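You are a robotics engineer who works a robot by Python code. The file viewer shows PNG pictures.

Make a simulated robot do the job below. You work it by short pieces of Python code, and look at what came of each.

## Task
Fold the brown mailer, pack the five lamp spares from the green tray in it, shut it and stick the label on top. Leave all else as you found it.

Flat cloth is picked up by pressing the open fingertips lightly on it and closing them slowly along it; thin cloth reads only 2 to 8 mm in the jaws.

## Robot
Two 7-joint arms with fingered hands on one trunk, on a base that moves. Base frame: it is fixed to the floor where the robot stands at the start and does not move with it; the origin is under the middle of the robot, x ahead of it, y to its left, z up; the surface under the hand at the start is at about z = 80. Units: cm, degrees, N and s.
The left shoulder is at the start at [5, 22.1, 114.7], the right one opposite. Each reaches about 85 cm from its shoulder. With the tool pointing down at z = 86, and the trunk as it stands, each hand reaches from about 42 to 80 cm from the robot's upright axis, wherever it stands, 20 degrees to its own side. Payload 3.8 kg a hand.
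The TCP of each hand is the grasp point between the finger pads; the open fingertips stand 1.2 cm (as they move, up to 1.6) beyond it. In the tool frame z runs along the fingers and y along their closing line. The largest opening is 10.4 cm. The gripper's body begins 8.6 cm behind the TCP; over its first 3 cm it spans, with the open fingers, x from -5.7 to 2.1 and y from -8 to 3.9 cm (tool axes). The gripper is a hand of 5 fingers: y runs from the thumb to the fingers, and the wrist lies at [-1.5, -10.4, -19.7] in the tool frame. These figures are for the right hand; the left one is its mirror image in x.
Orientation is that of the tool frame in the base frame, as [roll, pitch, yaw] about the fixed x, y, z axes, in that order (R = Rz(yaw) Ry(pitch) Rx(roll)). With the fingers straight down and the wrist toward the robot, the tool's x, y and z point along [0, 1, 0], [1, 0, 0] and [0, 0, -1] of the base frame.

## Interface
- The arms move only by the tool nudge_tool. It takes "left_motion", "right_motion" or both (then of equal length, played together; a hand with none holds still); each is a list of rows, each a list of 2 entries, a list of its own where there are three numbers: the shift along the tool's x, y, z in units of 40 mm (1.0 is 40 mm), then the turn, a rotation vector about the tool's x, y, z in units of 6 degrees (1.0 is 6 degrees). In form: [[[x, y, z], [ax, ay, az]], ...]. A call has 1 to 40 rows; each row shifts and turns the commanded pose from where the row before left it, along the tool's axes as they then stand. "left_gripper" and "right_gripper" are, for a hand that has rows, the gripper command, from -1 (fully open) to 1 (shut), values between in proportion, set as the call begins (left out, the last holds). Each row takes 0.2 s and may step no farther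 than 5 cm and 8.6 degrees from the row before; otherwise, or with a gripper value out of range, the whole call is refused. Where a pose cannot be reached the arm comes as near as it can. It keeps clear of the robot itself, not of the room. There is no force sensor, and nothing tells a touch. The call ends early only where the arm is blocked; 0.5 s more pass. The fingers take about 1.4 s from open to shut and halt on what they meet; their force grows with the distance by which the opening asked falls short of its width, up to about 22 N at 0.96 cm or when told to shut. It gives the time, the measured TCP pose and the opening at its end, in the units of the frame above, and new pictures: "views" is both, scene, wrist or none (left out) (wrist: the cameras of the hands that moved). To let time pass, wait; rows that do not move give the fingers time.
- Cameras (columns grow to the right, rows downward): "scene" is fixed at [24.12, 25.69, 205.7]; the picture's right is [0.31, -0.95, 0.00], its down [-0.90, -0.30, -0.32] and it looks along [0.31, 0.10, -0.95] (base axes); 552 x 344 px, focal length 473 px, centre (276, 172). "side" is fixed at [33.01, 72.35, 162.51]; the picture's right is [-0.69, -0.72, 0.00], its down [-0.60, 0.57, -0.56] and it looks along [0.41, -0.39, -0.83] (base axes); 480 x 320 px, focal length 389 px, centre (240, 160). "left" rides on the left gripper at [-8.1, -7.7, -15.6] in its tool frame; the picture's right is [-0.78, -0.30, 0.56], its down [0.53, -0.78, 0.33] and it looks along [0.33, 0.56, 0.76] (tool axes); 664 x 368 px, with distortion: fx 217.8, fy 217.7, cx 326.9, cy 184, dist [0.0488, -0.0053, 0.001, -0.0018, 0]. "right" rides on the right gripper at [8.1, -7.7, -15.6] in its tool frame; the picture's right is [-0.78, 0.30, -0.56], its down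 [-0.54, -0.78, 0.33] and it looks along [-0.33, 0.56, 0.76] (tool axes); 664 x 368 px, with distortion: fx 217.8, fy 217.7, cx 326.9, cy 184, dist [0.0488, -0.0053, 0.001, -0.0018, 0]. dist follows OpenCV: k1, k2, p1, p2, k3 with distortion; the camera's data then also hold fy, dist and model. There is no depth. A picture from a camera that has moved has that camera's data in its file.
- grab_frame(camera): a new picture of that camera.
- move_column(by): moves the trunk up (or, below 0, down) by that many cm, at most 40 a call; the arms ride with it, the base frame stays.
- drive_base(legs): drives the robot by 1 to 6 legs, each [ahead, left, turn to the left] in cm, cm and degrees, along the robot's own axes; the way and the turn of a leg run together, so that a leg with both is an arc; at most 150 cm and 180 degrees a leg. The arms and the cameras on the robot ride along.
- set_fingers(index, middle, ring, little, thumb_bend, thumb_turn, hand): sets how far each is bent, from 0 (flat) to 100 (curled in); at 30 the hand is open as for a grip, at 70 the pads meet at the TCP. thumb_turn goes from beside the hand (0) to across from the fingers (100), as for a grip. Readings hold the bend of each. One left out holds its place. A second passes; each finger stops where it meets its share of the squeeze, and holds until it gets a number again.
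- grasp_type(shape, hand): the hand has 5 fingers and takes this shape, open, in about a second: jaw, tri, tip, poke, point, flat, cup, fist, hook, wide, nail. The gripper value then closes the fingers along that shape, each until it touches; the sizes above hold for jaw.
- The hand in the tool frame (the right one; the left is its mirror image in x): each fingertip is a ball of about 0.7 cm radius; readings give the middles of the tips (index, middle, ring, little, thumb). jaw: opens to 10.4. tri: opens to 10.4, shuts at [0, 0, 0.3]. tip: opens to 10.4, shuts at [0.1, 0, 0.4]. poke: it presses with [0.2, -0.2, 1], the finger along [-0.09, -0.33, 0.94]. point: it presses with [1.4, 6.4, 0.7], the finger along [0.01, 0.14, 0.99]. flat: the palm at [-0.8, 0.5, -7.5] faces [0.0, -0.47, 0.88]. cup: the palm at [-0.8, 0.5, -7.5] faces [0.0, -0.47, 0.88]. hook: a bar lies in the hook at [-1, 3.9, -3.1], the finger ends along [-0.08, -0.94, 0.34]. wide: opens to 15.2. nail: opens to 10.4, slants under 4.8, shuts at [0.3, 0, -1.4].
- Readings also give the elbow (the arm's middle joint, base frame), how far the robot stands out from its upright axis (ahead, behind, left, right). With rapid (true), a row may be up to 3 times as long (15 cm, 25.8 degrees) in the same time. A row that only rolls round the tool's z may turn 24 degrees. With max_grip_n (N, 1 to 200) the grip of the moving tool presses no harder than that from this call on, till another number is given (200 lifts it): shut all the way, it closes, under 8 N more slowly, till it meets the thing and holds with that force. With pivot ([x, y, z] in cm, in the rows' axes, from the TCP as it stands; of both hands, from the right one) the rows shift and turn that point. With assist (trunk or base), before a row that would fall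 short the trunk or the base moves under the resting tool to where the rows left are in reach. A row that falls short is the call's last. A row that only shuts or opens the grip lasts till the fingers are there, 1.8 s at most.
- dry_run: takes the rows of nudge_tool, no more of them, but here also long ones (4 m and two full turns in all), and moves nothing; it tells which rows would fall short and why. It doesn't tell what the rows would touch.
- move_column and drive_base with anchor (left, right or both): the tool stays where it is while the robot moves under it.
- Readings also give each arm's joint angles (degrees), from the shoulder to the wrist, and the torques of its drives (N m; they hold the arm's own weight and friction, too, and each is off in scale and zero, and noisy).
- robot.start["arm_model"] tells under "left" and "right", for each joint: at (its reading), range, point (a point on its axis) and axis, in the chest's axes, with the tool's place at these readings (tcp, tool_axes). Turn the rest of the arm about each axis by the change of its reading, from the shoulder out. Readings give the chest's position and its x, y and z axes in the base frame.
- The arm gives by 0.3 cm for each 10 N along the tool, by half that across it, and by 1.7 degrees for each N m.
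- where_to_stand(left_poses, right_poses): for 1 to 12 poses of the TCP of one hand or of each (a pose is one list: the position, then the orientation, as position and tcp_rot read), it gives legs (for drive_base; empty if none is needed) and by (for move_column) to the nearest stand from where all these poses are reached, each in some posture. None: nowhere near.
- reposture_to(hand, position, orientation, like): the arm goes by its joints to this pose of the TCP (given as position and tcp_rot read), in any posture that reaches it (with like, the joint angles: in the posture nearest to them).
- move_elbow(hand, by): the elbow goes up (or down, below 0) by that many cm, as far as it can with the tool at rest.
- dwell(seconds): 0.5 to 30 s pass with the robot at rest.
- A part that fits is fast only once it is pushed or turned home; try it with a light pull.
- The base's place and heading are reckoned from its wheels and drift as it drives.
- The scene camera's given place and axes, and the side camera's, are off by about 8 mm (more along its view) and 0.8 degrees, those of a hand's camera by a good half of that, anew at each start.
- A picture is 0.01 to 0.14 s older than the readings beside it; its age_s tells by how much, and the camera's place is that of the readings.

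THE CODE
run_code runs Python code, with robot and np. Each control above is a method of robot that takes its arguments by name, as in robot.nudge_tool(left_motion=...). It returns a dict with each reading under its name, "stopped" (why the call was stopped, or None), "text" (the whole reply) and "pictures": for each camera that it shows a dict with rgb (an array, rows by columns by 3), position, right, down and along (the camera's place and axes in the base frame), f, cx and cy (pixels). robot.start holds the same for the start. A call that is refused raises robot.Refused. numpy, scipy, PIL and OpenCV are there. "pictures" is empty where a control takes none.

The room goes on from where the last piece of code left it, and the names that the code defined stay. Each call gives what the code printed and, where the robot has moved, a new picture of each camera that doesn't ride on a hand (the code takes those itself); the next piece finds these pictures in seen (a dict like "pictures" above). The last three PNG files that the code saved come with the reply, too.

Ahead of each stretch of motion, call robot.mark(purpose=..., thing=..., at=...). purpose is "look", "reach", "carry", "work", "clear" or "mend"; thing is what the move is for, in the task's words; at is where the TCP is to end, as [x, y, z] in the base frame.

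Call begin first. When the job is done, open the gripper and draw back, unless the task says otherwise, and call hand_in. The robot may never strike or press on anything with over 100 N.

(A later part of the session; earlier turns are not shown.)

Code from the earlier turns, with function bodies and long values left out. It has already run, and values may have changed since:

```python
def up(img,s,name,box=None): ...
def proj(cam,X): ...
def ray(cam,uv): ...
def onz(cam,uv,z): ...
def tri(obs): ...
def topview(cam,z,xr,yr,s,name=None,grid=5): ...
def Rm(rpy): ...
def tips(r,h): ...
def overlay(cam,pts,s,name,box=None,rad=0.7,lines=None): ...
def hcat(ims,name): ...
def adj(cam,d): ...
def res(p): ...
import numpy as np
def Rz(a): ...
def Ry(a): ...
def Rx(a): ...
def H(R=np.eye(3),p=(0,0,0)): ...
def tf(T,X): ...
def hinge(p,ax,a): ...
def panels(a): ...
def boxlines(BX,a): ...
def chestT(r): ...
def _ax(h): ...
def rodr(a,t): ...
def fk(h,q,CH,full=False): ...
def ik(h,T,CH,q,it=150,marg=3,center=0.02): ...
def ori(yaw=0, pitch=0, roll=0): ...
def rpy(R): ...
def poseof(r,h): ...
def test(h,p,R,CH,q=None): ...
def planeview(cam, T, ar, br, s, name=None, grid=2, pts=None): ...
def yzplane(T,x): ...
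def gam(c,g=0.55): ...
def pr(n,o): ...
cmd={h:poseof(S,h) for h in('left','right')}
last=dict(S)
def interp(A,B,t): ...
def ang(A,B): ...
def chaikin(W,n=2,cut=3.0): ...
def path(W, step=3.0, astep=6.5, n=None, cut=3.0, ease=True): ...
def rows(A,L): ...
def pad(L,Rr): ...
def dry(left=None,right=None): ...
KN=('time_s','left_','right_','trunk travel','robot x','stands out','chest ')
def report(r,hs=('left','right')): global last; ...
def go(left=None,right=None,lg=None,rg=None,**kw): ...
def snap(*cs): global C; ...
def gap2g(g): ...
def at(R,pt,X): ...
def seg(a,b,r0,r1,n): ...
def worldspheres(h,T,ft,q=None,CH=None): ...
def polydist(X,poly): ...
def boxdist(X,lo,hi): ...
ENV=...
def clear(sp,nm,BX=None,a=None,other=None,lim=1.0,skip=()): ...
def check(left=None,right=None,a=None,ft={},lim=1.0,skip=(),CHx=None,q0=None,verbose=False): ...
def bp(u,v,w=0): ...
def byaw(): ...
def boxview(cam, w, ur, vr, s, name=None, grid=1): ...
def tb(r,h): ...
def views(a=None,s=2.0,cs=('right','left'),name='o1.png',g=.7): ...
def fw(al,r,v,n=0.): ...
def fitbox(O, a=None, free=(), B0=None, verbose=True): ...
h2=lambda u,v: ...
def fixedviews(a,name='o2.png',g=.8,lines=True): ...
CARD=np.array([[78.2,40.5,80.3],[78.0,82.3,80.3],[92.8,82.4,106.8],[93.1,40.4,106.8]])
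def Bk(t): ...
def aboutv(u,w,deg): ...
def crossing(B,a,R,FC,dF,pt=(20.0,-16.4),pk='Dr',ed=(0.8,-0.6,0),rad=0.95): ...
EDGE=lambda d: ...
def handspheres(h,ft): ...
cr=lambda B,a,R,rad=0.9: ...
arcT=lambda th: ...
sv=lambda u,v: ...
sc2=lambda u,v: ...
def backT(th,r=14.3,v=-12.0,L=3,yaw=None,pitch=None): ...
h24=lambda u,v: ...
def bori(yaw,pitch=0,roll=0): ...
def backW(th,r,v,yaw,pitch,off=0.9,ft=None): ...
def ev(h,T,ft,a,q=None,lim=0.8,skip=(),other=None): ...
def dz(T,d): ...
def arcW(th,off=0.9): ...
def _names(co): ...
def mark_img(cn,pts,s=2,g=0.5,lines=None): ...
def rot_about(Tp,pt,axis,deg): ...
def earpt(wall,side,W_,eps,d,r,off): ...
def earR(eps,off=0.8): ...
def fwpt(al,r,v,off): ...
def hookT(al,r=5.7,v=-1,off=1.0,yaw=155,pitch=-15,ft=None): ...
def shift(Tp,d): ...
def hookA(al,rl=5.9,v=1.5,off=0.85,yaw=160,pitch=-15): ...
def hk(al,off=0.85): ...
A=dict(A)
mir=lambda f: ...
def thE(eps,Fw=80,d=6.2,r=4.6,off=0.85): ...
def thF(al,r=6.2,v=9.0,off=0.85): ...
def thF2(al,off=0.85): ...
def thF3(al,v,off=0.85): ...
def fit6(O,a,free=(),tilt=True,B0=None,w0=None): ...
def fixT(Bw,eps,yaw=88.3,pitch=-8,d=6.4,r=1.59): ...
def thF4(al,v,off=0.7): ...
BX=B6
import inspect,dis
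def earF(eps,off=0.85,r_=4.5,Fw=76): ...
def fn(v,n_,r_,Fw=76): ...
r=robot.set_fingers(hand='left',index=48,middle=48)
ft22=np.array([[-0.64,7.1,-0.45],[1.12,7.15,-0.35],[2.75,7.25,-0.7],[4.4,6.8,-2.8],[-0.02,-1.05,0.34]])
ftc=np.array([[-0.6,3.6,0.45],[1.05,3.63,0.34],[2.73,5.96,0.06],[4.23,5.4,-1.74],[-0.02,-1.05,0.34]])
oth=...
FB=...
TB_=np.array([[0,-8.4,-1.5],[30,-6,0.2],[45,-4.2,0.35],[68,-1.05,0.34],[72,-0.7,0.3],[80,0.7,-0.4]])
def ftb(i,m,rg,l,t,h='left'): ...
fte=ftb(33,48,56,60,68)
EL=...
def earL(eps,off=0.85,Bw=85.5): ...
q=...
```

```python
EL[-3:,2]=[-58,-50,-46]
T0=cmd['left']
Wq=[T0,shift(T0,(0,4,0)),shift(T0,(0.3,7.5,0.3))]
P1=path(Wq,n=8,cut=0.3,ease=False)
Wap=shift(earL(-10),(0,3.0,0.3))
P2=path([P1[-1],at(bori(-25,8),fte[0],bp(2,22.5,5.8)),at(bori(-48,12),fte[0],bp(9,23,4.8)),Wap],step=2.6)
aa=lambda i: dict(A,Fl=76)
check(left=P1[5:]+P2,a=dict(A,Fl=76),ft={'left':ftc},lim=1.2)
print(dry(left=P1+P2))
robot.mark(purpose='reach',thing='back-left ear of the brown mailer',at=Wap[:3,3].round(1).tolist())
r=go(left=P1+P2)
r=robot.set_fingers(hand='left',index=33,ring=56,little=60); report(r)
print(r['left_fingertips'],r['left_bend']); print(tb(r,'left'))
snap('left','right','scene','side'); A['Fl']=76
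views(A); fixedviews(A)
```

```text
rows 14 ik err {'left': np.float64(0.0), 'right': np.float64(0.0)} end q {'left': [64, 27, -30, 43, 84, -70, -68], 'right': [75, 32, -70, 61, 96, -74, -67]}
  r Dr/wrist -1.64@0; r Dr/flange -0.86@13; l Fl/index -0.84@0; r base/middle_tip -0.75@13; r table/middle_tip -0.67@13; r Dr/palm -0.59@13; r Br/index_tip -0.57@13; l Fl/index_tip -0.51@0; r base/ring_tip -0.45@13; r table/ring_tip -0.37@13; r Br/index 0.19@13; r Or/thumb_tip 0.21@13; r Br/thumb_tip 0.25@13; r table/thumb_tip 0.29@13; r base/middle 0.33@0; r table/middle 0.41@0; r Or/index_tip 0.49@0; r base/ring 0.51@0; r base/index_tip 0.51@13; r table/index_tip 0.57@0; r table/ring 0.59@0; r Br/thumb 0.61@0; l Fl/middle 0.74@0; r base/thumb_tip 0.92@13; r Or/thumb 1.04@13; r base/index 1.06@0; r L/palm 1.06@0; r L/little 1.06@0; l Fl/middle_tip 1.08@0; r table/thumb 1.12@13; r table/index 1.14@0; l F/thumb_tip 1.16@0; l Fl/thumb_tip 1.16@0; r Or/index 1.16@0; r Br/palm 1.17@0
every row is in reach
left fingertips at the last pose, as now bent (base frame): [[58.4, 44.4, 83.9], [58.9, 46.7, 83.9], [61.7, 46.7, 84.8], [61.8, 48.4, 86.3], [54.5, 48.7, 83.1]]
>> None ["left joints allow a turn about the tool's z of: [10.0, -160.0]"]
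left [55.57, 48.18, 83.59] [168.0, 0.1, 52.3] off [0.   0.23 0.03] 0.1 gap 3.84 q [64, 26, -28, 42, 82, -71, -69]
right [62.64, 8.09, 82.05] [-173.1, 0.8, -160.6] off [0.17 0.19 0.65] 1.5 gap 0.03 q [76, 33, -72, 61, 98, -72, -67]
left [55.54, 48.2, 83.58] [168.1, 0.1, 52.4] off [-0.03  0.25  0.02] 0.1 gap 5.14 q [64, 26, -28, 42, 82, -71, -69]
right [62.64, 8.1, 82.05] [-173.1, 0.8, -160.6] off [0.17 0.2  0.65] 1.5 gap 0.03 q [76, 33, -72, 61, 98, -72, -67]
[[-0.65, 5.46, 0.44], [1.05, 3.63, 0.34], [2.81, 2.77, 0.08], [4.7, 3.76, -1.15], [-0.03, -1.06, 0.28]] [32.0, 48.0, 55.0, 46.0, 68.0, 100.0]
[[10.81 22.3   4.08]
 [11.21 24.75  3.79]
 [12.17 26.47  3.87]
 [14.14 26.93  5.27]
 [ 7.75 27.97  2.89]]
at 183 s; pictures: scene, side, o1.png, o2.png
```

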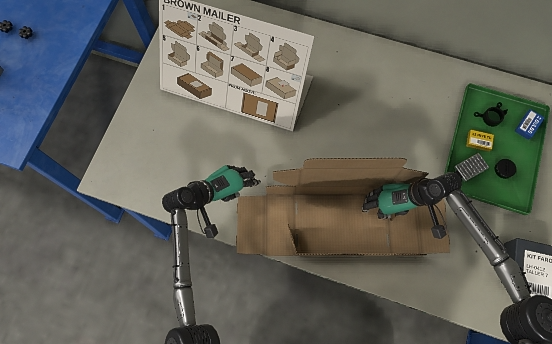

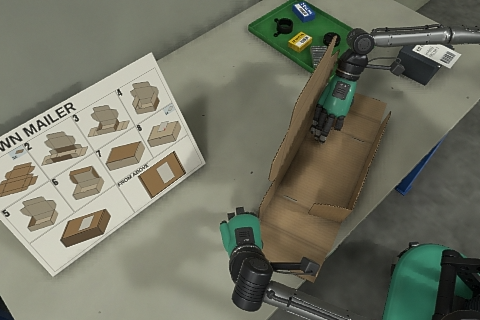

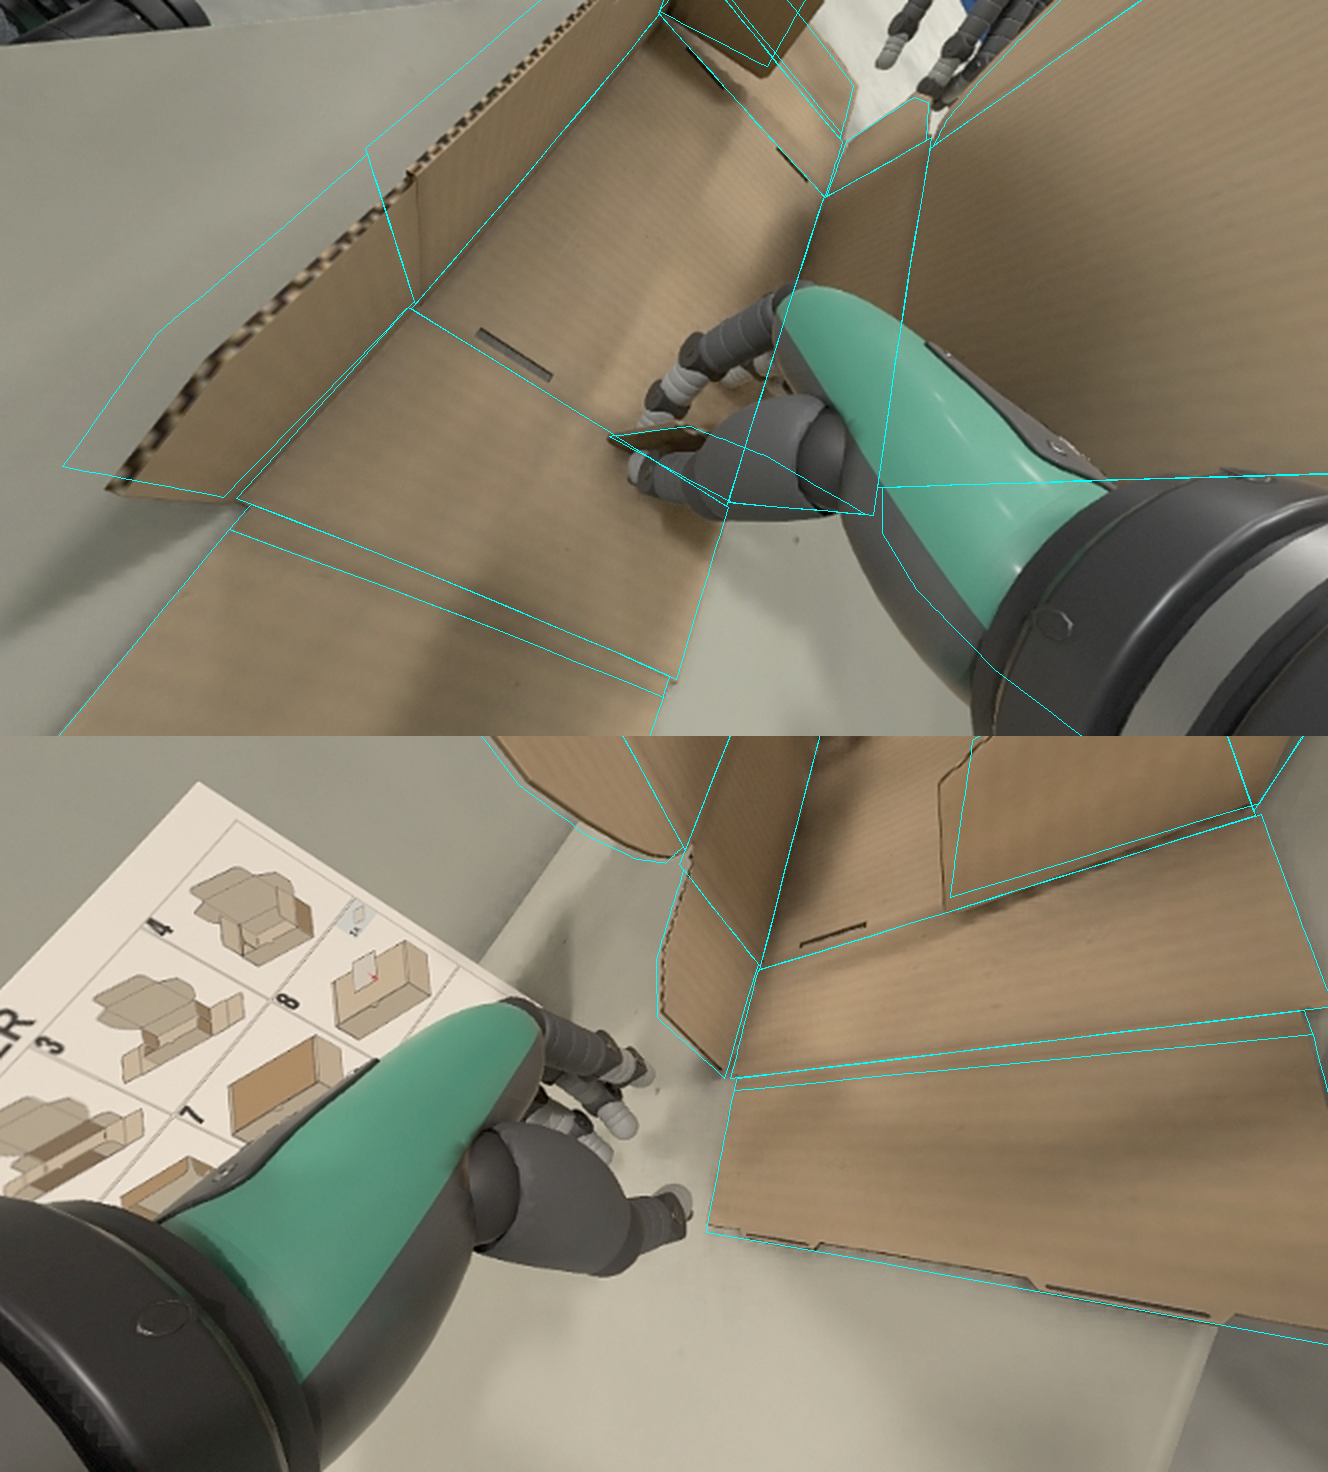

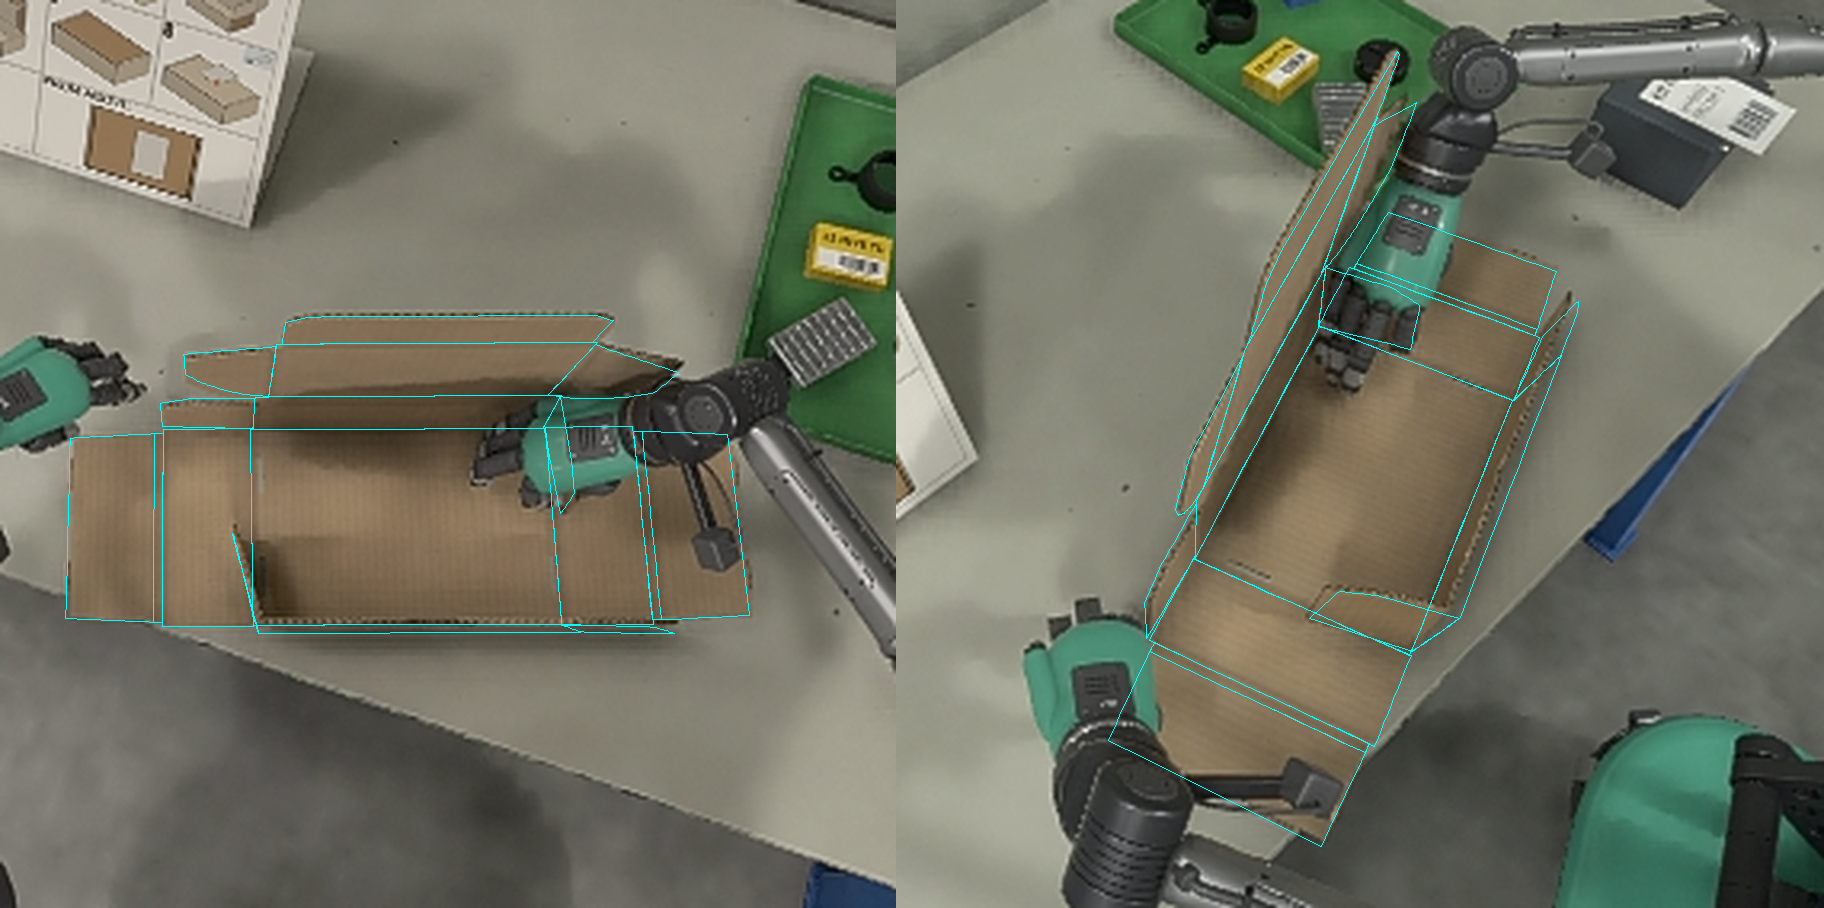

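```python
A.update(F=85,Fl=77)
Wq=[cmd['left']]+[earL(e) for e in (-10,0,15,30,45,60,75,90,105,120,132,143)]
Pq=path(Wq,n=20,cut=0.4)
print(dry(left=Pq))
robot.mark(purpose='work',thing='back-left ear of the brown mailer',at=Wq[-1][:3,3].round(1).tolist())
r=go(left=Pq)
print(r['left_fingertips'],r['left_bend']); print(tb(r,'left'))
snap('left','right','scene','side')
views(dict(A,Bl=143)); fixedviews(dict(A,Bl=143))
```

```text
every row is in reach
left fingertips at the last pose, as now bent (base frame): [[57.7, 28.9, 83.8], [57.0, 31.3, 83.4], [57.1, 33.2, 83.5], [58.8, 34.4, 84.9], [52.5, 32.7, 82.6]]
>> None ["left joints allow a turn about the tool's z of: [80.0, -190.0]"]
left [53.38, 32.09, 83.09] [168.1, 0.2, 58.6] off [-0.09 -0.    0.02] 0.2 gap 5.06 q [44, 30, -33, 86, 65, -59, -30]
right [62.64, 8.1, 82.04] [-173.2, 0.8, -160.6] off [0.17 0.2  0.64] 1.6 gap 0.03 q [76, 33, -72, 61, 99, -72, -67]
[[-1.18, 5.37, 0.49], [1.05, 3.63, 0.34], [2.77, 2.6, 0.03], [4.5, 3.19, -1.01], [-0.03, -1.06, 0.28]] [33.0, 48.0, 56.0, 51.0, 68.0, 100.0]
[[ 3.69  7.73  3.52]
 [ 4.28 10.49  3.3 ]
 [ 4.91 12.42  3.39]
 [ 6.47 13.25  4.52]
 [ 0.49 13.32  2.4 ]]
at 187 s; pictures: scene, side, o1.png, o2.png
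```

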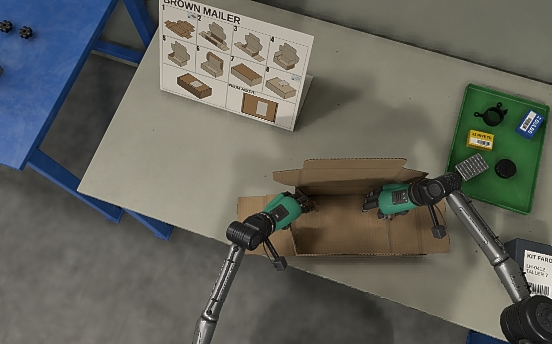

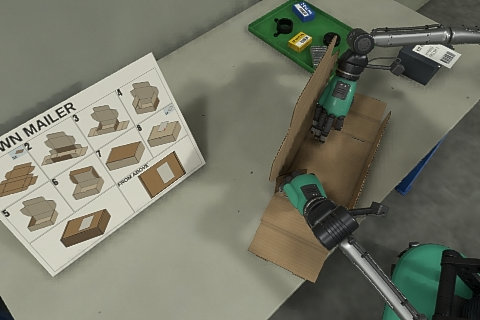

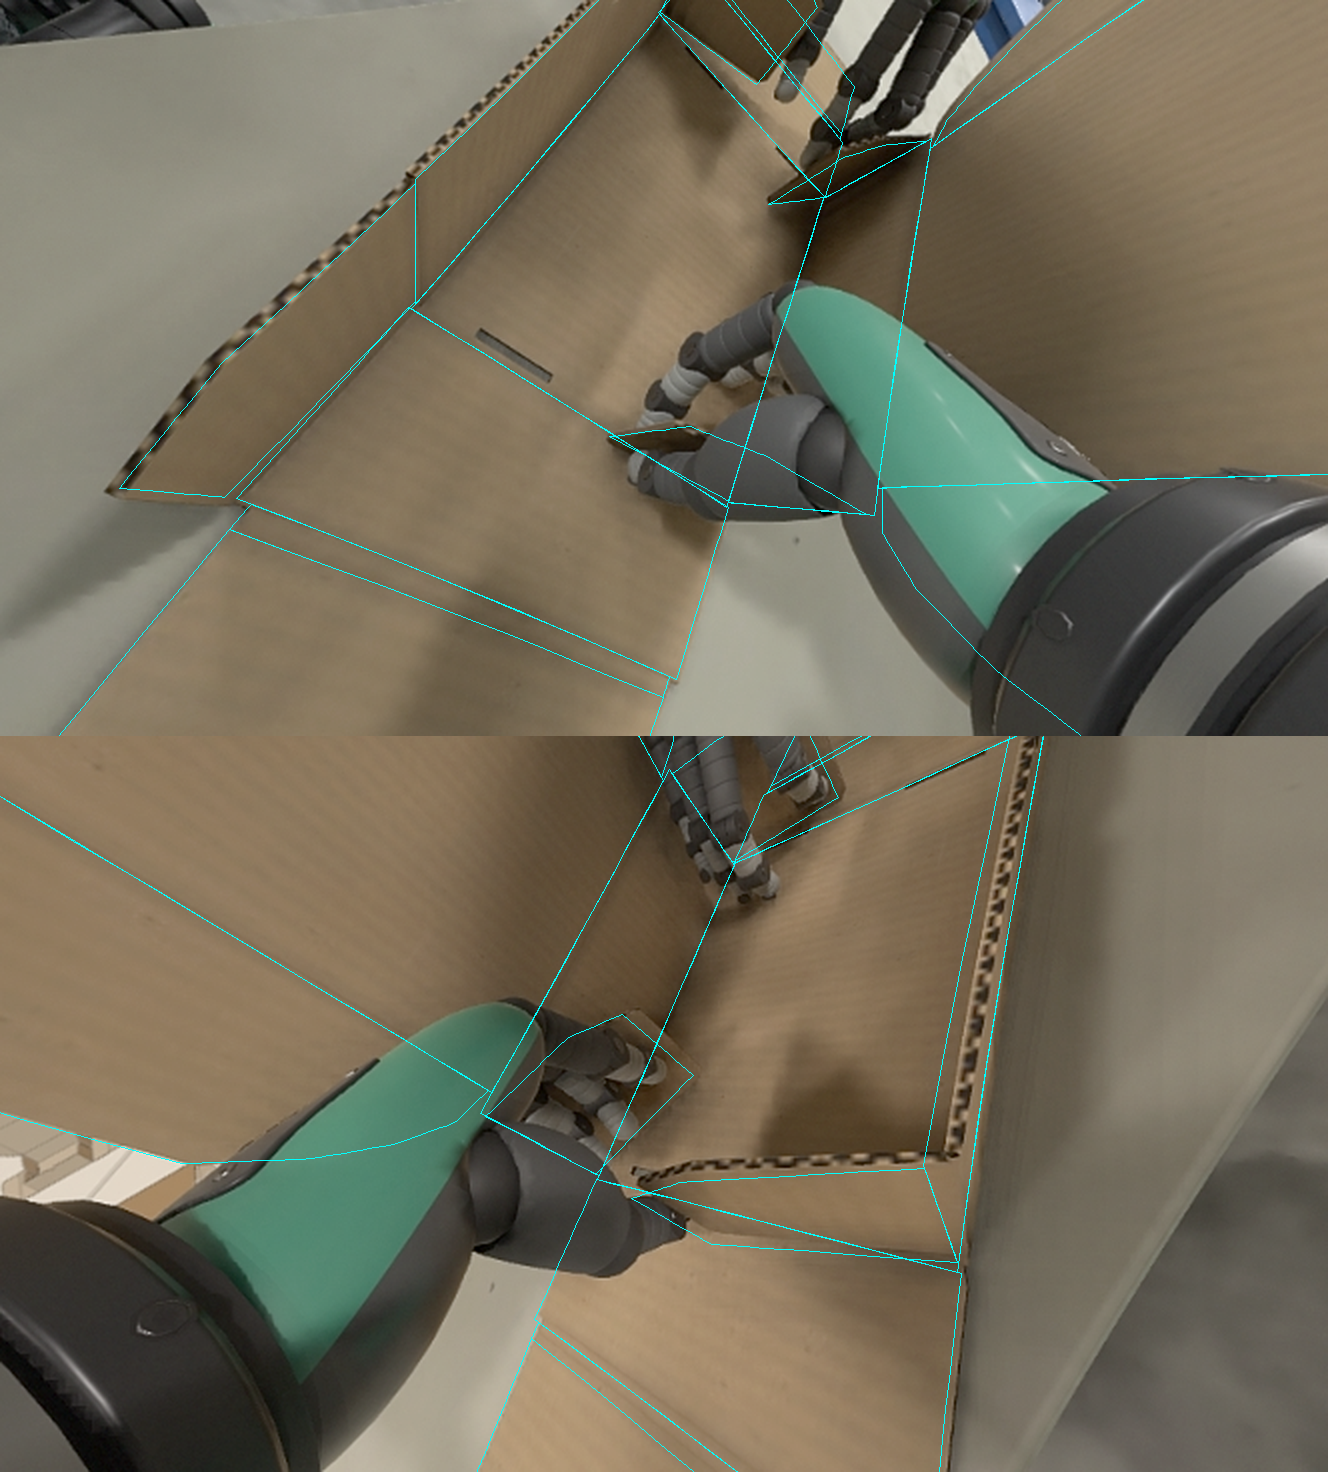

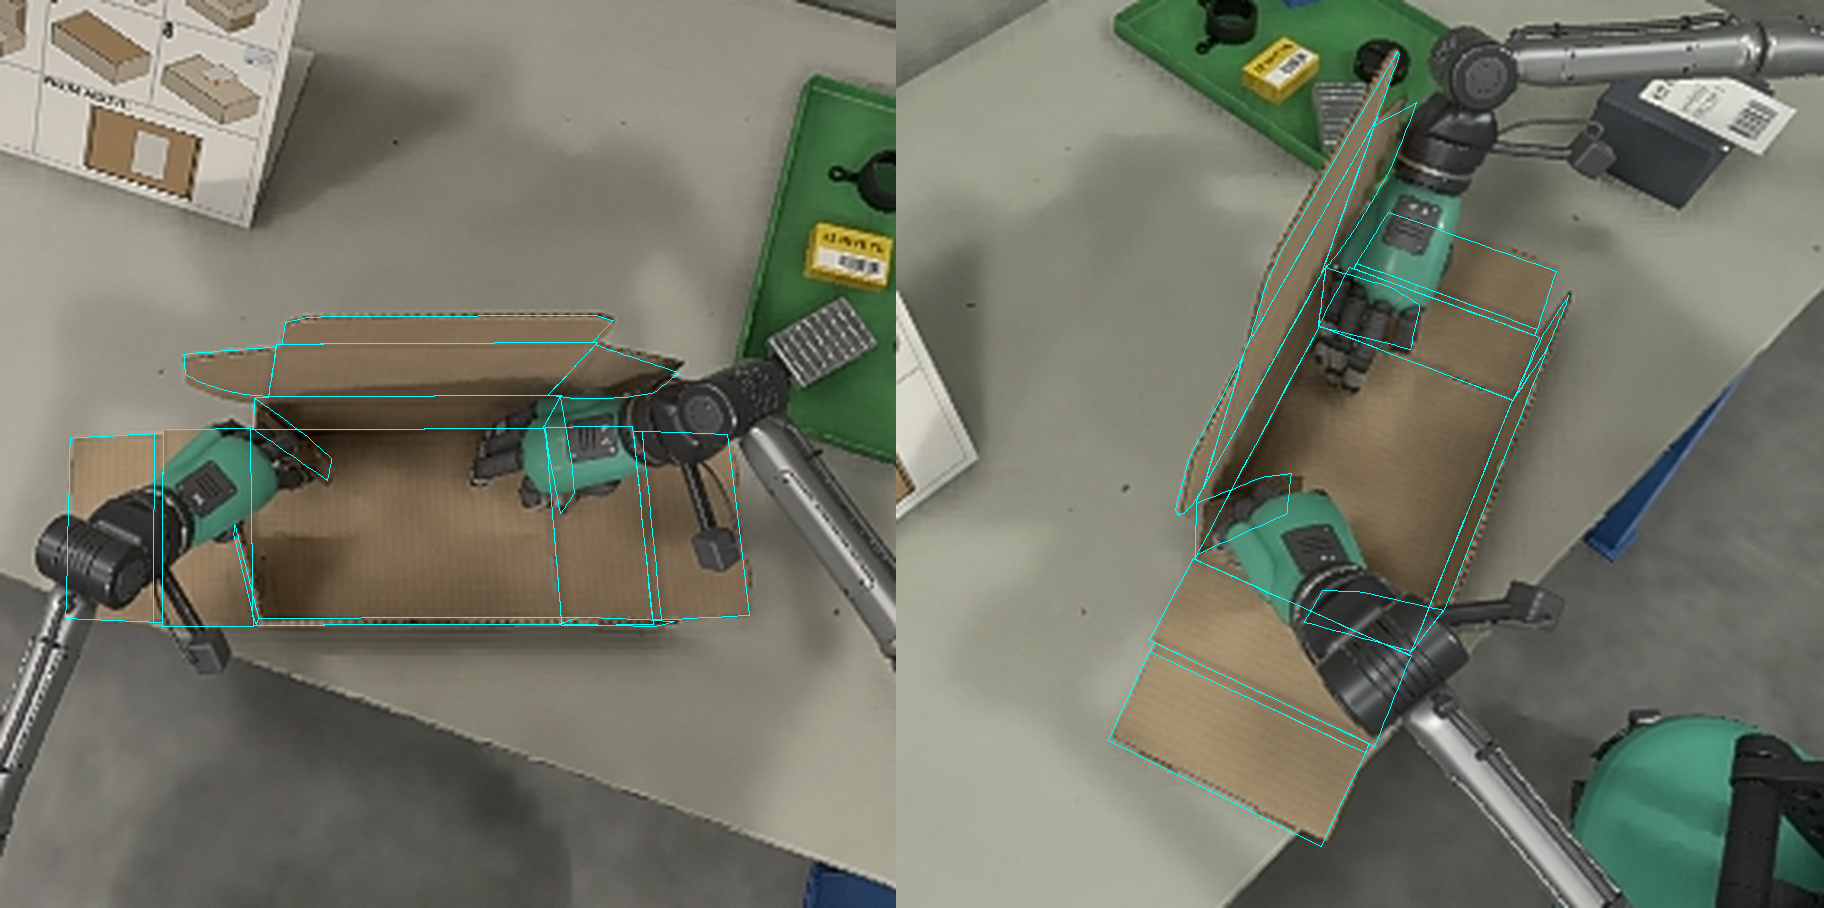

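```python
A.update(F=83.5)
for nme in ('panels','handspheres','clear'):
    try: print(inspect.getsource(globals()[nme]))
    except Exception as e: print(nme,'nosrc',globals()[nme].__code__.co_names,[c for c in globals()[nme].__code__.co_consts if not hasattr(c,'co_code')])
pn=panels(dict(A,Ol=90,Il=90))
print(type(pn),pn.keys())
for k in ('Ol','Sl','Il'): print(k,pn[k])
print(KN,ENV,CARD)
sp,nm=handspheres('left',ft22) 
print([(n,np.round(s,1).tolist()) for s,n in zip(sp,nm)])
```

```text
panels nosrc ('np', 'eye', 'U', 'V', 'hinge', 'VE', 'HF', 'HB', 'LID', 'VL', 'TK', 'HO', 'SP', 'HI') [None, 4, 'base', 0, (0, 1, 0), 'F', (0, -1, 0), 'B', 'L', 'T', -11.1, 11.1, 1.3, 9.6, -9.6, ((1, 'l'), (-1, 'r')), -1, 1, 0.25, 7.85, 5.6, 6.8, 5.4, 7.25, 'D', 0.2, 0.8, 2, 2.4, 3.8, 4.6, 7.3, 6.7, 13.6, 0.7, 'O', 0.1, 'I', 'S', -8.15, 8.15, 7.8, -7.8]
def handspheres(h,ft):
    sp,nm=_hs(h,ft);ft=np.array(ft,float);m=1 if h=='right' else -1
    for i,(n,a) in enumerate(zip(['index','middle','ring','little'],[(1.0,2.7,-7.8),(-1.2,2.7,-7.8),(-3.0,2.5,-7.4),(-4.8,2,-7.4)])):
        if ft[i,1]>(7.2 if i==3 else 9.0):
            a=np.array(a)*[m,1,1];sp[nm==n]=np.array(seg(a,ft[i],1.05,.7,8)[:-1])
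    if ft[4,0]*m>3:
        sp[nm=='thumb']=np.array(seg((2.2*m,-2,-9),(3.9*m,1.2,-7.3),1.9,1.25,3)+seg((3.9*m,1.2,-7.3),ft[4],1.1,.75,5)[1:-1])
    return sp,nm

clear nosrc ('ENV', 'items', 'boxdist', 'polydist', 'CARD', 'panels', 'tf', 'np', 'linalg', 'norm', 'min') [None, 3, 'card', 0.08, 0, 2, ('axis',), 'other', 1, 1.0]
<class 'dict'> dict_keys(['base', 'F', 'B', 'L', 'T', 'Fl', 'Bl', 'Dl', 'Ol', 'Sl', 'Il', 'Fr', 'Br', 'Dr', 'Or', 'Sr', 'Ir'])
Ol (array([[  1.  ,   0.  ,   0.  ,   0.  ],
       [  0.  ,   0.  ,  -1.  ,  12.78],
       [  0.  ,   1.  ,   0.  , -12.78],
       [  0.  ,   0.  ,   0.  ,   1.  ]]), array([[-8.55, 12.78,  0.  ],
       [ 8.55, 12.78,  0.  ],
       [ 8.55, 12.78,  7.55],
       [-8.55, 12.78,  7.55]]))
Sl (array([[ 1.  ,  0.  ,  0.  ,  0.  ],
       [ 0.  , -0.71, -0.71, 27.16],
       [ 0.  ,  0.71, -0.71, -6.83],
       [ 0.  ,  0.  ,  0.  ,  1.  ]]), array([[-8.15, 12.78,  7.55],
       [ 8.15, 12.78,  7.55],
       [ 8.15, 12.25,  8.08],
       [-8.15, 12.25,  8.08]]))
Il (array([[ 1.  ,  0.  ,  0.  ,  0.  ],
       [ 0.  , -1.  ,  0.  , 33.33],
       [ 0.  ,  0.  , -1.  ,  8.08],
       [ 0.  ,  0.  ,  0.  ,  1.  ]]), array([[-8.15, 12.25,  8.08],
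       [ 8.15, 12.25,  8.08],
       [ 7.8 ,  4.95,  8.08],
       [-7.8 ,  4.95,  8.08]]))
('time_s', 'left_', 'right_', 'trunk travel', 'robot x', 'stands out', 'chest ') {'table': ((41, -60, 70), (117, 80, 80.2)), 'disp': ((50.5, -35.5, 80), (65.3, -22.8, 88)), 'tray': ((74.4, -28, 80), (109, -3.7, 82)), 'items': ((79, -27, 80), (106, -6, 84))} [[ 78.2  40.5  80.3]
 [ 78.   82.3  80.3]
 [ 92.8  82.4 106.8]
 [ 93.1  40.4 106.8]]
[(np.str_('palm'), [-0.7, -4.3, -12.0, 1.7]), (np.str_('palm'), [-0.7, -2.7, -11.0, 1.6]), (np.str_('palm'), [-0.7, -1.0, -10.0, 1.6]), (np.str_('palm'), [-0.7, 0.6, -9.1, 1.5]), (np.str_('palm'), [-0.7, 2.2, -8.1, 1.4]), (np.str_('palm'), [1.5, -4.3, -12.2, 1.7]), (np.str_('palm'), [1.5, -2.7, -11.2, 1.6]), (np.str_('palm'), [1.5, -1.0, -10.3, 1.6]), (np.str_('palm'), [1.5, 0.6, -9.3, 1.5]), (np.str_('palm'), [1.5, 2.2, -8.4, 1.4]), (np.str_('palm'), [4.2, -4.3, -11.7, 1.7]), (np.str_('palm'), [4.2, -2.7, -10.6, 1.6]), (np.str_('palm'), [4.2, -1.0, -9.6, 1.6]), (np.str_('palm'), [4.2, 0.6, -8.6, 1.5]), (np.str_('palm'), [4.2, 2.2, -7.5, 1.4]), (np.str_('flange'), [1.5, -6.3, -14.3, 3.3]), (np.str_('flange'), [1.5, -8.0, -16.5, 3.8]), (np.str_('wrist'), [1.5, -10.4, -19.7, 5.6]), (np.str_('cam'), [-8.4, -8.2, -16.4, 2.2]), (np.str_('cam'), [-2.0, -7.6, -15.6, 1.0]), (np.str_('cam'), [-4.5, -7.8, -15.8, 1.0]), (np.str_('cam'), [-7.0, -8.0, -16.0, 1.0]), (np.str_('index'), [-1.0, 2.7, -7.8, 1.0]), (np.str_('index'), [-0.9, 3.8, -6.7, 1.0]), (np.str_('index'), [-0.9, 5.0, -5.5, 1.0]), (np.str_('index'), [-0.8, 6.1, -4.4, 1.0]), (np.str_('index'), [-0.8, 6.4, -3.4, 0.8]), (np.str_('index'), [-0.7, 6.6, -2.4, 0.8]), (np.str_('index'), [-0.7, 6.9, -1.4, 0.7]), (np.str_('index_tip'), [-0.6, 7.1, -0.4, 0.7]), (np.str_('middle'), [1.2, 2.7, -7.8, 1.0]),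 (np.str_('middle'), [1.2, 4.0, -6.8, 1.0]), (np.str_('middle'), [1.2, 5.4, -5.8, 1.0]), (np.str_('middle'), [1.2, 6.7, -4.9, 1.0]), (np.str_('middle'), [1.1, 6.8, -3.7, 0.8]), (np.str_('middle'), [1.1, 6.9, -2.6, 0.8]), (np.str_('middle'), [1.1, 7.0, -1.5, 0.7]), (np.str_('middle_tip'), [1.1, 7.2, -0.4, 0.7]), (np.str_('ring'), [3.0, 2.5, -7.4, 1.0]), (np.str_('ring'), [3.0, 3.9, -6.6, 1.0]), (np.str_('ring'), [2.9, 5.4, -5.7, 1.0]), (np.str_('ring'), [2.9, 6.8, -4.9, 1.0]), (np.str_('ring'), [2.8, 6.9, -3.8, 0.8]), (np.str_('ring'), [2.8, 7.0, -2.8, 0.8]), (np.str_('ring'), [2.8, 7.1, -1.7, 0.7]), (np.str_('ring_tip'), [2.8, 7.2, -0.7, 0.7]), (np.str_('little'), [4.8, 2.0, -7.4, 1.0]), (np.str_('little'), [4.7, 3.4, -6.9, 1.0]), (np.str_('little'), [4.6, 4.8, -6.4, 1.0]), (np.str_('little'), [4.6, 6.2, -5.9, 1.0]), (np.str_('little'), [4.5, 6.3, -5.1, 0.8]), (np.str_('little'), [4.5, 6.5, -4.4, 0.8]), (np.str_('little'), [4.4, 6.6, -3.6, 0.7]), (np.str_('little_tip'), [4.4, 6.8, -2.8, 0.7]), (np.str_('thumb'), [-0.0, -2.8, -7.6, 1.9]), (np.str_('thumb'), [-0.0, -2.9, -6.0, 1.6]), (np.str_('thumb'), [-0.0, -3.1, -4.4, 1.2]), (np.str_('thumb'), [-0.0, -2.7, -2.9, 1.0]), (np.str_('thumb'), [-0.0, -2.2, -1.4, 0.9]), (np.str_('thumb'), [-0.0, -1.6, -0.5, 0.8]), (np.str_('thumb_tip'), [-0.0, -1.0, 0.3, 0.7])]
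at 187 s; pictures: none, as the robot has not moved
```

```python
Bi=np.linalg.inv(BX)
print(Bi[:3,:3]@bori(0,90,20)); print(Bi[:3,:3]@bori(0,0,20))
def Rtz(a):
    a=np.radians(a); return np.array([[np.cos(a),-np.sin(a),0],[np.sin(a),np.cos(a),0],[0,0,1]])
def sidegeo(O_,Sg):
    o=np.radians(O_); s=np.radians(Sg)
    h0=np.array([12.78,0]); do=np.array([np.cos(o),np.sin(o)]); no=np.array([np.sin(o),-np.cos(o)])
    h2=h0+7.55*do+0.75*np.array([np.cos(o+s/2),np.sin(o+s/2)])
    di=np.array([np.cos(o+s),np.sin(o+s)]); ni=np.array([np.sin(o+s),-np.cos(o+s)])
    return h0,do,no,h2,di,ni
def rollT(O_,Sg,Rw_,ui,ft,x=None,sg=1,off=0.85,fing=(0,1,2)):
    """pose: leading finger on the inner's outer face; thumb on the outer (x None) or finger at x along the inner"""
    h0,do,no,h2,di,ni=sidegeo(O_,Sg)
    B_=np.linalg.inv(BX); pts=(B_[:3,:3]@Rw_@ft.T).T; p2=pts[:,1:]*[sg,1]
    k=fing[int(np.argmin(p2[list(fing)]@ni))]
    if x is None: t=np.linalg.solve(np.array([ni,no]),[off+(h2-p2[k])@ni,off+(h0-p2[4])@no])
    else: t=h2+x*di+off*ni-p2[k]
    Tq=H(Rw_,bp(ui-pts[0,0],sg*t[0],t[1]))
    info='k%d x %.1f | thumb r %.1f off %.1f u %.1f | idx %s th %s'%(k,(t+p2[k]-h2)@di,(t+p2[4]-h0)@do,(t+p2[4]-h0)@no,ui-pts[0,0]+pts[4,0],np.round(t+p2[0],1),np.round(t+p2[4],1))
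    return Tq,info
ftr=ftb(22,22,22,22,68)
ST=[(0,0,-18,72,0,-7.35,6.5),(6,6,-18,74,0,-7.1,6.3),(15,15,-18,78,0,-6.9,6.1),(25,25,-20,82,0,-6.8,5.9),(34,34,-28,86,0,-6.7,5.8),(42,42,-36,90,0,-6.3,5.7),(52,50,-42,90,0,-5.5,None),(65,55,-50,78,0,-4.5,None),(78,58,-58,64,0,-3.8,None),(90,62,-66,49,0,-3.2,None),(90,76,-76,37,0,-3.2,None),(90,90,-85,26,0,-3.5,None)]
q=None
for O_,Sg,yw_,pt_,rl,ui,x in ST:
    Tq,info=rollT(O_,Sg,bori(yw_,pt_)@Rtz(rl),ui,ftr,x)
    print(O_,Sg,info); q=ev('left',Tq,ftr,dict(A,Ol=O_,Il=Sg,Bl=85,Fl=85),q,lim=0.7,other=oth)
```

```text
[[ 0.    0.    1.  ]
 [ 0.94 -0.34  0.  ]
 [ 0.34  0.94 -0.  ]]
[[ 0.    1.    0.  ]
 [ 0.94 -0.    0.34]
 [ 0.34  0.   -0.94]]
0 0 k2 x 6.5 | thumb r 12.7 off 9.0 u -8.8 | idx [24.3 -1. ] th [25.4 -9. ]
  e0.0 [0, -1, 20, 72, 135, -61, -136] table/middle_tip -0.7; table/ring_tip -0.7; table/index_tip -0.7; table/index -0.3; table/middle -0.3; Il/ring -0.2; table/ring -0.0; Il/middle -0.0; Il/ring_tip 0.1; Il/index 0.2; Il/index_tip 0.3; Il/middle_tip 0.3; table/thumb_tip 0.5; Il/little_tip 0.5
6 6 k0 x 6.3 | thumb r 14.8 off 8.3 u -8.3 | idx [27.4  1.4] th [28.4 -6.7]
  e0.0 [1, 1, 22, 73, 135, -62, -132] Il/index_tip 0.1; Il/index 0.1; Il/middle_tip 0.5; Il/middle 0.6; table/middle_tip 0.7; table/index_tip 0.7
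15 15 k0 x 6.1 | thumb r 13.1 off 7.2 u -7.6 | idx [26.5  4.6] th [27.3 -3.6]
  e0.0 [2, -2, 23, 77, 135, -62, -132] table/thumb_tip -0.1; Il/index_tip 0.1; Il/index 0.2
25 25 k0 x 5.9 | thumb r 11.2 off 5.8 u -6.9 | idx [24.7  7.6] th [25.3 -0.6]
  e0.0 [2, -4, 22, 80, 134, -63, -130] table/thumb_tip -0.7; table/thumb -0.5; Il/index_tip 0.1; Il/index 0.3
34 34 k0 x 5.8 | thumb r 9.3 off 4.3 u -6.2 | idx [22.5  9.9] th [22.9  1.7]
  e0.0 [6, -2, 20, 78, 135, -68, -126] table/thumb -0.3; Il/index_tip 0.1; Il/index 0.5
42 42 k0 x 5.7 | thumb r 7.6 off 2.6 u -5.3 | idx [20.2 11.3] th [20.2  3.2]
  e0.0 [11, -1, 18, 72, 135, -75, -124] table/thumb 0.0; Il/index_tip 0.1; Il/index 0.6
52 50 k0 x 5.7 | thumb r 6.0 off 0.8 u -4.5 | idx [17.3 12.4] th [17.2  4.2]
  e0.0 [14, -1, 15, 70, 133, -76, -121] Ol/thumb_tip 0.1; Il/index_tip 0.1; Il/index 0.6
65 55 k0 x 4.5 | thumb r 4.6 off 0.9 u -4.6 | idx [14.4 11.9] th [15.5  3.8]
  e0.0 [13, 6, 9, 77, 125, -69, -109] Il/index_tip 0.1; Ol/thumb_tip 0.1; Il/index 0.7
78 58 k0 x 4.1 | thumb r 4.2 off 0.9 u -4.8 | idx [11.7 11.6] th [14.5  3.9]
  e0.0 [15, 14, 2, 83, 116, -65, -95] Ol/thumb_tip 0.1; Il/index_tip 0.1; Il/middle_tip 0.6
90 62 k0 x 4.2 | thumb r 4.3 off 0.8 u -4.6 | idx [ 9.  10.9] th [13.6  4.3]
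  e0.0 [23, 23, -7, 85, 106, -65, -80] Fl/thumb_tip -0.1; Ol/thumb_tip 0.1; Il/index_tip 0.1; Il/middle_tip 0.3
90 76 k0 x 5.0 | thumb r 4.7 off 0.8 u -4.1 | idx [ 7.6 10.2] th [13.6  4.7]
  e0.0 [35, 26, -16, 79, 101, -74, -75] Fl/thumb_tip -0.1; Il/index_tip 0.1; Ol/thumb_tip 0.1; Il/middle_tip 0.1; Il/ring_tip 0.6
90 90 k1 x 5.5 | thumb r 4.7 off 0.8 u -3.5 | idx [6.6 9. ] th [13.6  4.7]
  e0.0 [46, 26, -25, 72, 96, -82, -74] Fl/thumb_tip -0.2; Il/middle_tip 0.1; Ol/thumb_tip 0.1; Il/index_tip 0.1; Il/ring_tip 0.5; Fl/thumb 0.6
at 187 s; pictures: none, as the robot has not moved
```

```python
from scipy.optimize import brentq
ENV['table']=((41.3,-60,70),(117,80,80.15))
def rollP(O_,Sg,yw_,ui,ft,x,rl=0,sg=1,lo=-10,hi=115):
    def f(p_):
        h0,do,no,h2,di,ni=sidegeo(O_,Sg); Tq,_=rollT(O_,Sg,bori(yw_,p_)@Rtz(rl),ui,ft,None,sg)
        pb_=tf(np.linalg.inv(BX),tf(Tq,ft[0])); return (pb_[1:]*[sg,1]-h2)@di-x
    p_=brentq(f,lo,hi); Tq,info=rollT(O_,Sg,bori(yw_,p_)@Rtz(rl),ui,ft,None,sg)
    return Tq,'p%.0f '%p_+info
ftr=ftb(24,24,24,24,68)
Tc0=at(bori(-18.5,66),ftr[0],bp(-7.45,27.7,-1.3))
WRoll=[]; q=ev('left',Tc0,ftr,dict(A,Bl=76),None,lim=0.9)
for O_,Sg,yw_,pt_,ui,x in [(6,6,-18.5,67,-7.0,6.4),(15,15,-20,68,-6.6,6.2),(25,25,-24,70,-6.3,6.0),(34,34,-34,76,-6.0,5.8),(42,42,-46,84,-5.9,5.7),(50,50,-58,None,-5.9,5.6),(62,55,-70,None,-5.9,5.5),(76,58,-79,None,-5.9,5.5),(90,62,-85,None,-5.9,5.5),(90,76,-88,None,-5.9,5.5),(90,90,-90,None,-5.9,5.5)]:
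    if pt_: Tq,info=rollT(O_,Sg,bori(yw_,pt_),ui,ftr,x,fing=(0,))
    else: Tq,info=rollP(O_,Sg,yw_,ui,ftr,x,hi=125-O_*0.5,lo=10)
    WRoll.append(Tq)
    print(O_,Sg,info); q=ev('left',Tq,ftr,dict(A,Ol=O_,Il=Sg,Bl=90,Fl=90),q,lim=0.9,other=oth)
```

```text
e0.0 [-3, 4, 20, 78, 132, -55, -128] table/middle_tip 0.1; table/index_tip 0.2; Il/index 0.4; table/ring_tip 0.4; Il/index_tip 0.5; Il/middle 0.7; Il/middle_tip 0.8
6 6 k0 x 6.4 | thumb r 15.3 off 7.7 u -9.2 | idx [27.5  1.4] th [28.8 -6.1]
  e0.0 [-4, 3, 20, 83, 131, -53, -125] Il/index -0.1; Il/index_tip 0.1; Il/middle 0.6; Il/middle_tip 0.6; table/middle_tip 0.8; table/index_tip 0.8
15 15 k0 x 6.2 | thumb r 13.9 off 6.7 u -8.6 | idx [26.6  4.6] th [27.9 -2.9]
  e0.0 [-5, 3, 19, 89, 129, -50, -120] Il/index 0.0; Il/index_tip 0.1; Il/middle 0.9
25 25 k0 x 6.0 | thumb r 12.2 off 5.5 u -8.0 | idx [24.7  7.7] th [26.1  0.1]
  e0.0 [-4, 4, 17, 93, 128, -51, -116] Il/index_tip 0.1; table/thumb_tip 0.2; Il/index 0.2
34 34 k0 x 5.8 | thumb r 10.2 off 4.4 u -6.8 | idx [22.5  9.9] th [23.7  2.1]
  e0.0 [3, 7, 16, 85, 130, -61, -114] Il/index_tip 0.1; Il/index 0.5; table/thumb 0.7
42 42 k0 x 5.7 | thumb r 8.2 off 2.8 u -5.6 | idx [20.2 11.3] th [20.7  3.4]
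  e0.0 [13, 8, 13, 71, 134, -75, -115] Il/index_tip 0.1; Il/index 0.7
50 50 p90 k0 x 5.6 | thumb r 6.4 off 0.8 u -5.1 | idx [17.7 12.2] th [17.5  4.3]
  e0.0 [23, 8, 9, 57, 135, -88, -113] Ol/thumb_tip 0.1; Il/index_tip 0.1; table/palm 0.6; Sl/thumb_tip 0.7; Il/index 0.8; Il/middle_tip 0.9
62 55 p73 k0 x 5.5 | thumb r 6.1 off 0.8 u -5.9 | idx [14.6 12.7] th [16.4  5. ]
  e0.0 [25, 16, 1, 66, 126, -84, -99] Il/index_tip 0.1; Ol/thumb_tip 0.1; Il/middle_tip 0.5; Sl/thumb_tip 0.9
76 58 p56 k0 x 5.5 | thumb r 6.1 off 0.9 u -6.0 | idx [11.2 12.6] th [15.1  5.7]
  e0.0 [30, 23, -7, 71, 117, -83, -88] Ol/thumb_tip 0.1; Il/index_tip 0.1; Il/middle_tip 0.2; Il/ring_tip 0.8; Sl/thumb_tip 0.9
90 62 p40 k1 x 5.4 | thumb r 6.1 off 0.8 u -5.8 | idx [ 7.9 11.5] th [13.6  6.1]
  e0.0 [38, 26, -17, 75, 107, -83, -79] Ol/thumb_tip 0.1; Il/middle_tip 0.1; Il/index_tip 0.1; Fl/thumb_tip 0.3; Il/ring_tip 0.5
90 76 p31 k1 x 5.5 | thumb r 5.8 off 0.8 u -5.5 | idx [ 7.2 10.4] th [13.6  5.8]
  e0.0 [43, 28, -22, 75, 102, -84, -76] Il/middle_tip 0.1; Ol/thumb_tip 0.1; Il/index_tip 0.1; Fl/thumb_tip 0.3; Il/ring_tip 0.5
90 90 p25 k1 x 5.5 | thumb r 5.2 off 0.8 u -5.3 | idx [6.7 9. ] th [13.6  5.2]
  e0.0 [46, 28, -26, 74, 98, -85, -75] Il/middle_tip 0.1; Ol/thumb_tip 0.1; Il/index_tip 0.1; Fl/thumb_tip 0.3; Il/ring_tip 0.5; Ol/thumb 0.9
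at 187 s; pictures: none, as the robot has not moved
```

```python
ftnow=np.array([[-0.62,5.45,0.44],[1.05,3.63,0.34],[2.77,2.6,0.03],[4.5,3.19,-1.01],[-0.03,-1.06,0.28]])
P1=[earL(146)]+[earL(e) for e in (140,130,119,108,97,87,78,70)]
Tpre=shift(Tc0,(-2.2,0.7,-0.4))
P2=path([P1[-1],at(bori(-55,18),fte[0],bp(1.8,20.5,5.3)),at(bori(-38,36),fte[0],bp(-5,27,6.0)),at(bori(-23,57),fte[0],bp(-10.6,28.6,1.5)),Tpre],step=2.8,astep=6,cut=2)
check(left=P2,a=dict(A,Bl=72),ft={'left':ftnow},lim=1.2,skip=())
print(len(P1),len(P2)); print(dry(left=P1+P2))
P3=path([Tpre,Tc0],n=3)+path([Tc0]+WRoll,step=2.0,astep=6,cut=0.3)
print(len(P3)); print(dry(left=(P1[-1:]+P2[1::2]+[Tpre,Tc0]+WRoll)))
```

```text
rows 14 ik err {'left': np.float64(0.0), 'right': np.float64(0.0)} end q {'left': [-4, 0, 26, 79, 126, -60, -125], 'right': [75, 32, -70, 61, 97, -74, -67]}
  r Dr/wrist -1.64@0; r Dr/flange -0.86@13; r base/middle_tip -0.75@13; r table/middle_tip -0.62@13; r Dr/palm -0.59@13; r Br/index_tip -0.57@13; r base/ring_tip -0.45@13; r table/ring_tip -0.32@13; r Br/index 0.19@13; r Or/thumb_tip 0.21@13; r Br/thumb_tip 0.25@13; r base/middle 0.33@0; r table/thumb_tip 0.34@13; r table/middle 0.46@0; r Or/index_tip 0.49@0; r base/ring 0.51@0; r base/index_tip 0.51@13; r Br/thumb 0.61@0; r table/index_tip 0.62@0; r table/ring 0.64@0; r base/thumb_tip 0.92@13; r Or/thumb 1.04@13; r base/index 1.06@0; r L/palm 1.06@0; r L/little 1.06@0; r Or/index 1.16@0; r Br/palm 1.17@0; r table/thumb 1.17@13; r table/index 1.19@0
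9 14
every row is in reach
left fingertips at the last pose, as now bent (base frame): [[37.9, 43.0, 76.6], [37.2, 45.4, 75.3], [36.4, 47.1, 74.6], [35.7, 48.8, 75.4], [35.2, 44.3, 71.1]]
29
every row is in reach
left fingertips at the last pose, as now bent (base frame): [[47.4, 25.3, 87.8], [49.2, 27.4, 87.3], [50.5, 29.0, 87.2], [52.1, 29.5, 88.3], [46.8, 31.2, 85.4]]
at 187 s; pictures: scene, side
```

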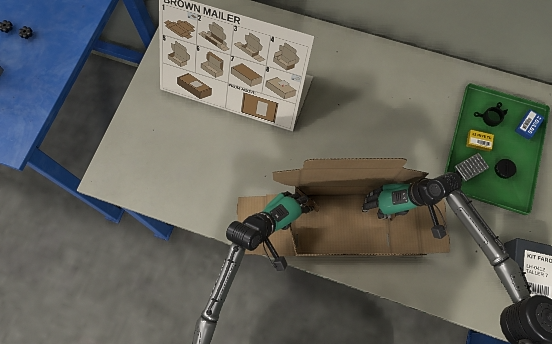

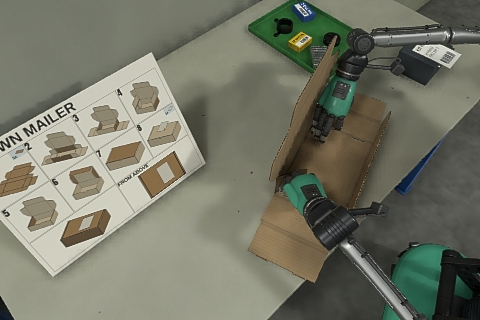

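```python
robot.mark(purpose='reach',thing='left side wall of the brown mailer',at=Tpre[:3,3].round(1).tolist())
r=go(left=P1+P2)
r=robot.set_fingers(hand='left',index=24,middle=24,ring=24,little=24); report(r)
print(r['left_fingertips'],r['left_bend']); print(tb(r,'left'))
snap('left','right','scene','side'); A['Bl']=76
views(A); fixedviews(A)
```

```text
>> None ["left joints allow a turn about the tool's z of: [100.0, -30.0]"]
left [35.39, 44.3, 72.18] [113.8, -0.2, 90.2] off [-0.2   0.06 -0.  ] 0.3 gap 5.16 q [-6, 3, 23, 79, 132, -58, -128]
right [62.64, 8.1, 82.04] [-173.2, 0.8, -160.6] off [0.17 0.2  0.64] 1.6 gap 0.03 q [76, 33, -72, 61, 98, -72, -67]
left [35.36, 44.3, 72.18] [114.1, -0.2, 90.1] off [-0.23  0.06 -0.  ] 0.2 gap 5.85 q [-6, 3, 23, 79, 131, -58, -127]
right [62.64, 8.1, 82.04] [-173.2, 0.8, -160.6] off [0.17 0.2  0.64] 1.6 gap 0.03 q [76, 33, -72, 61, 98, -72, -67]
[[-0.5, 6.17, 0.1], [1.07, 6.83, 0.17], [2.79, 6.29, -0.17], [4.42, 5.64, -1.84], [-0.01, -1.11, 0.26]] [27.0, 25.0, 28.0, 33.0, 68.0, 100.0]
[[ -9.74  28.58  -2.43]
 [ -8.93  29.96  -1.85]
 [ -8.89  31.76  -2.2 ]
 [-10.07  33.87  -2.1 ]
 [-12.26  29.96  -9.14]]
at 194 s; pictures: scene, side, o1.png, o2.png
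```

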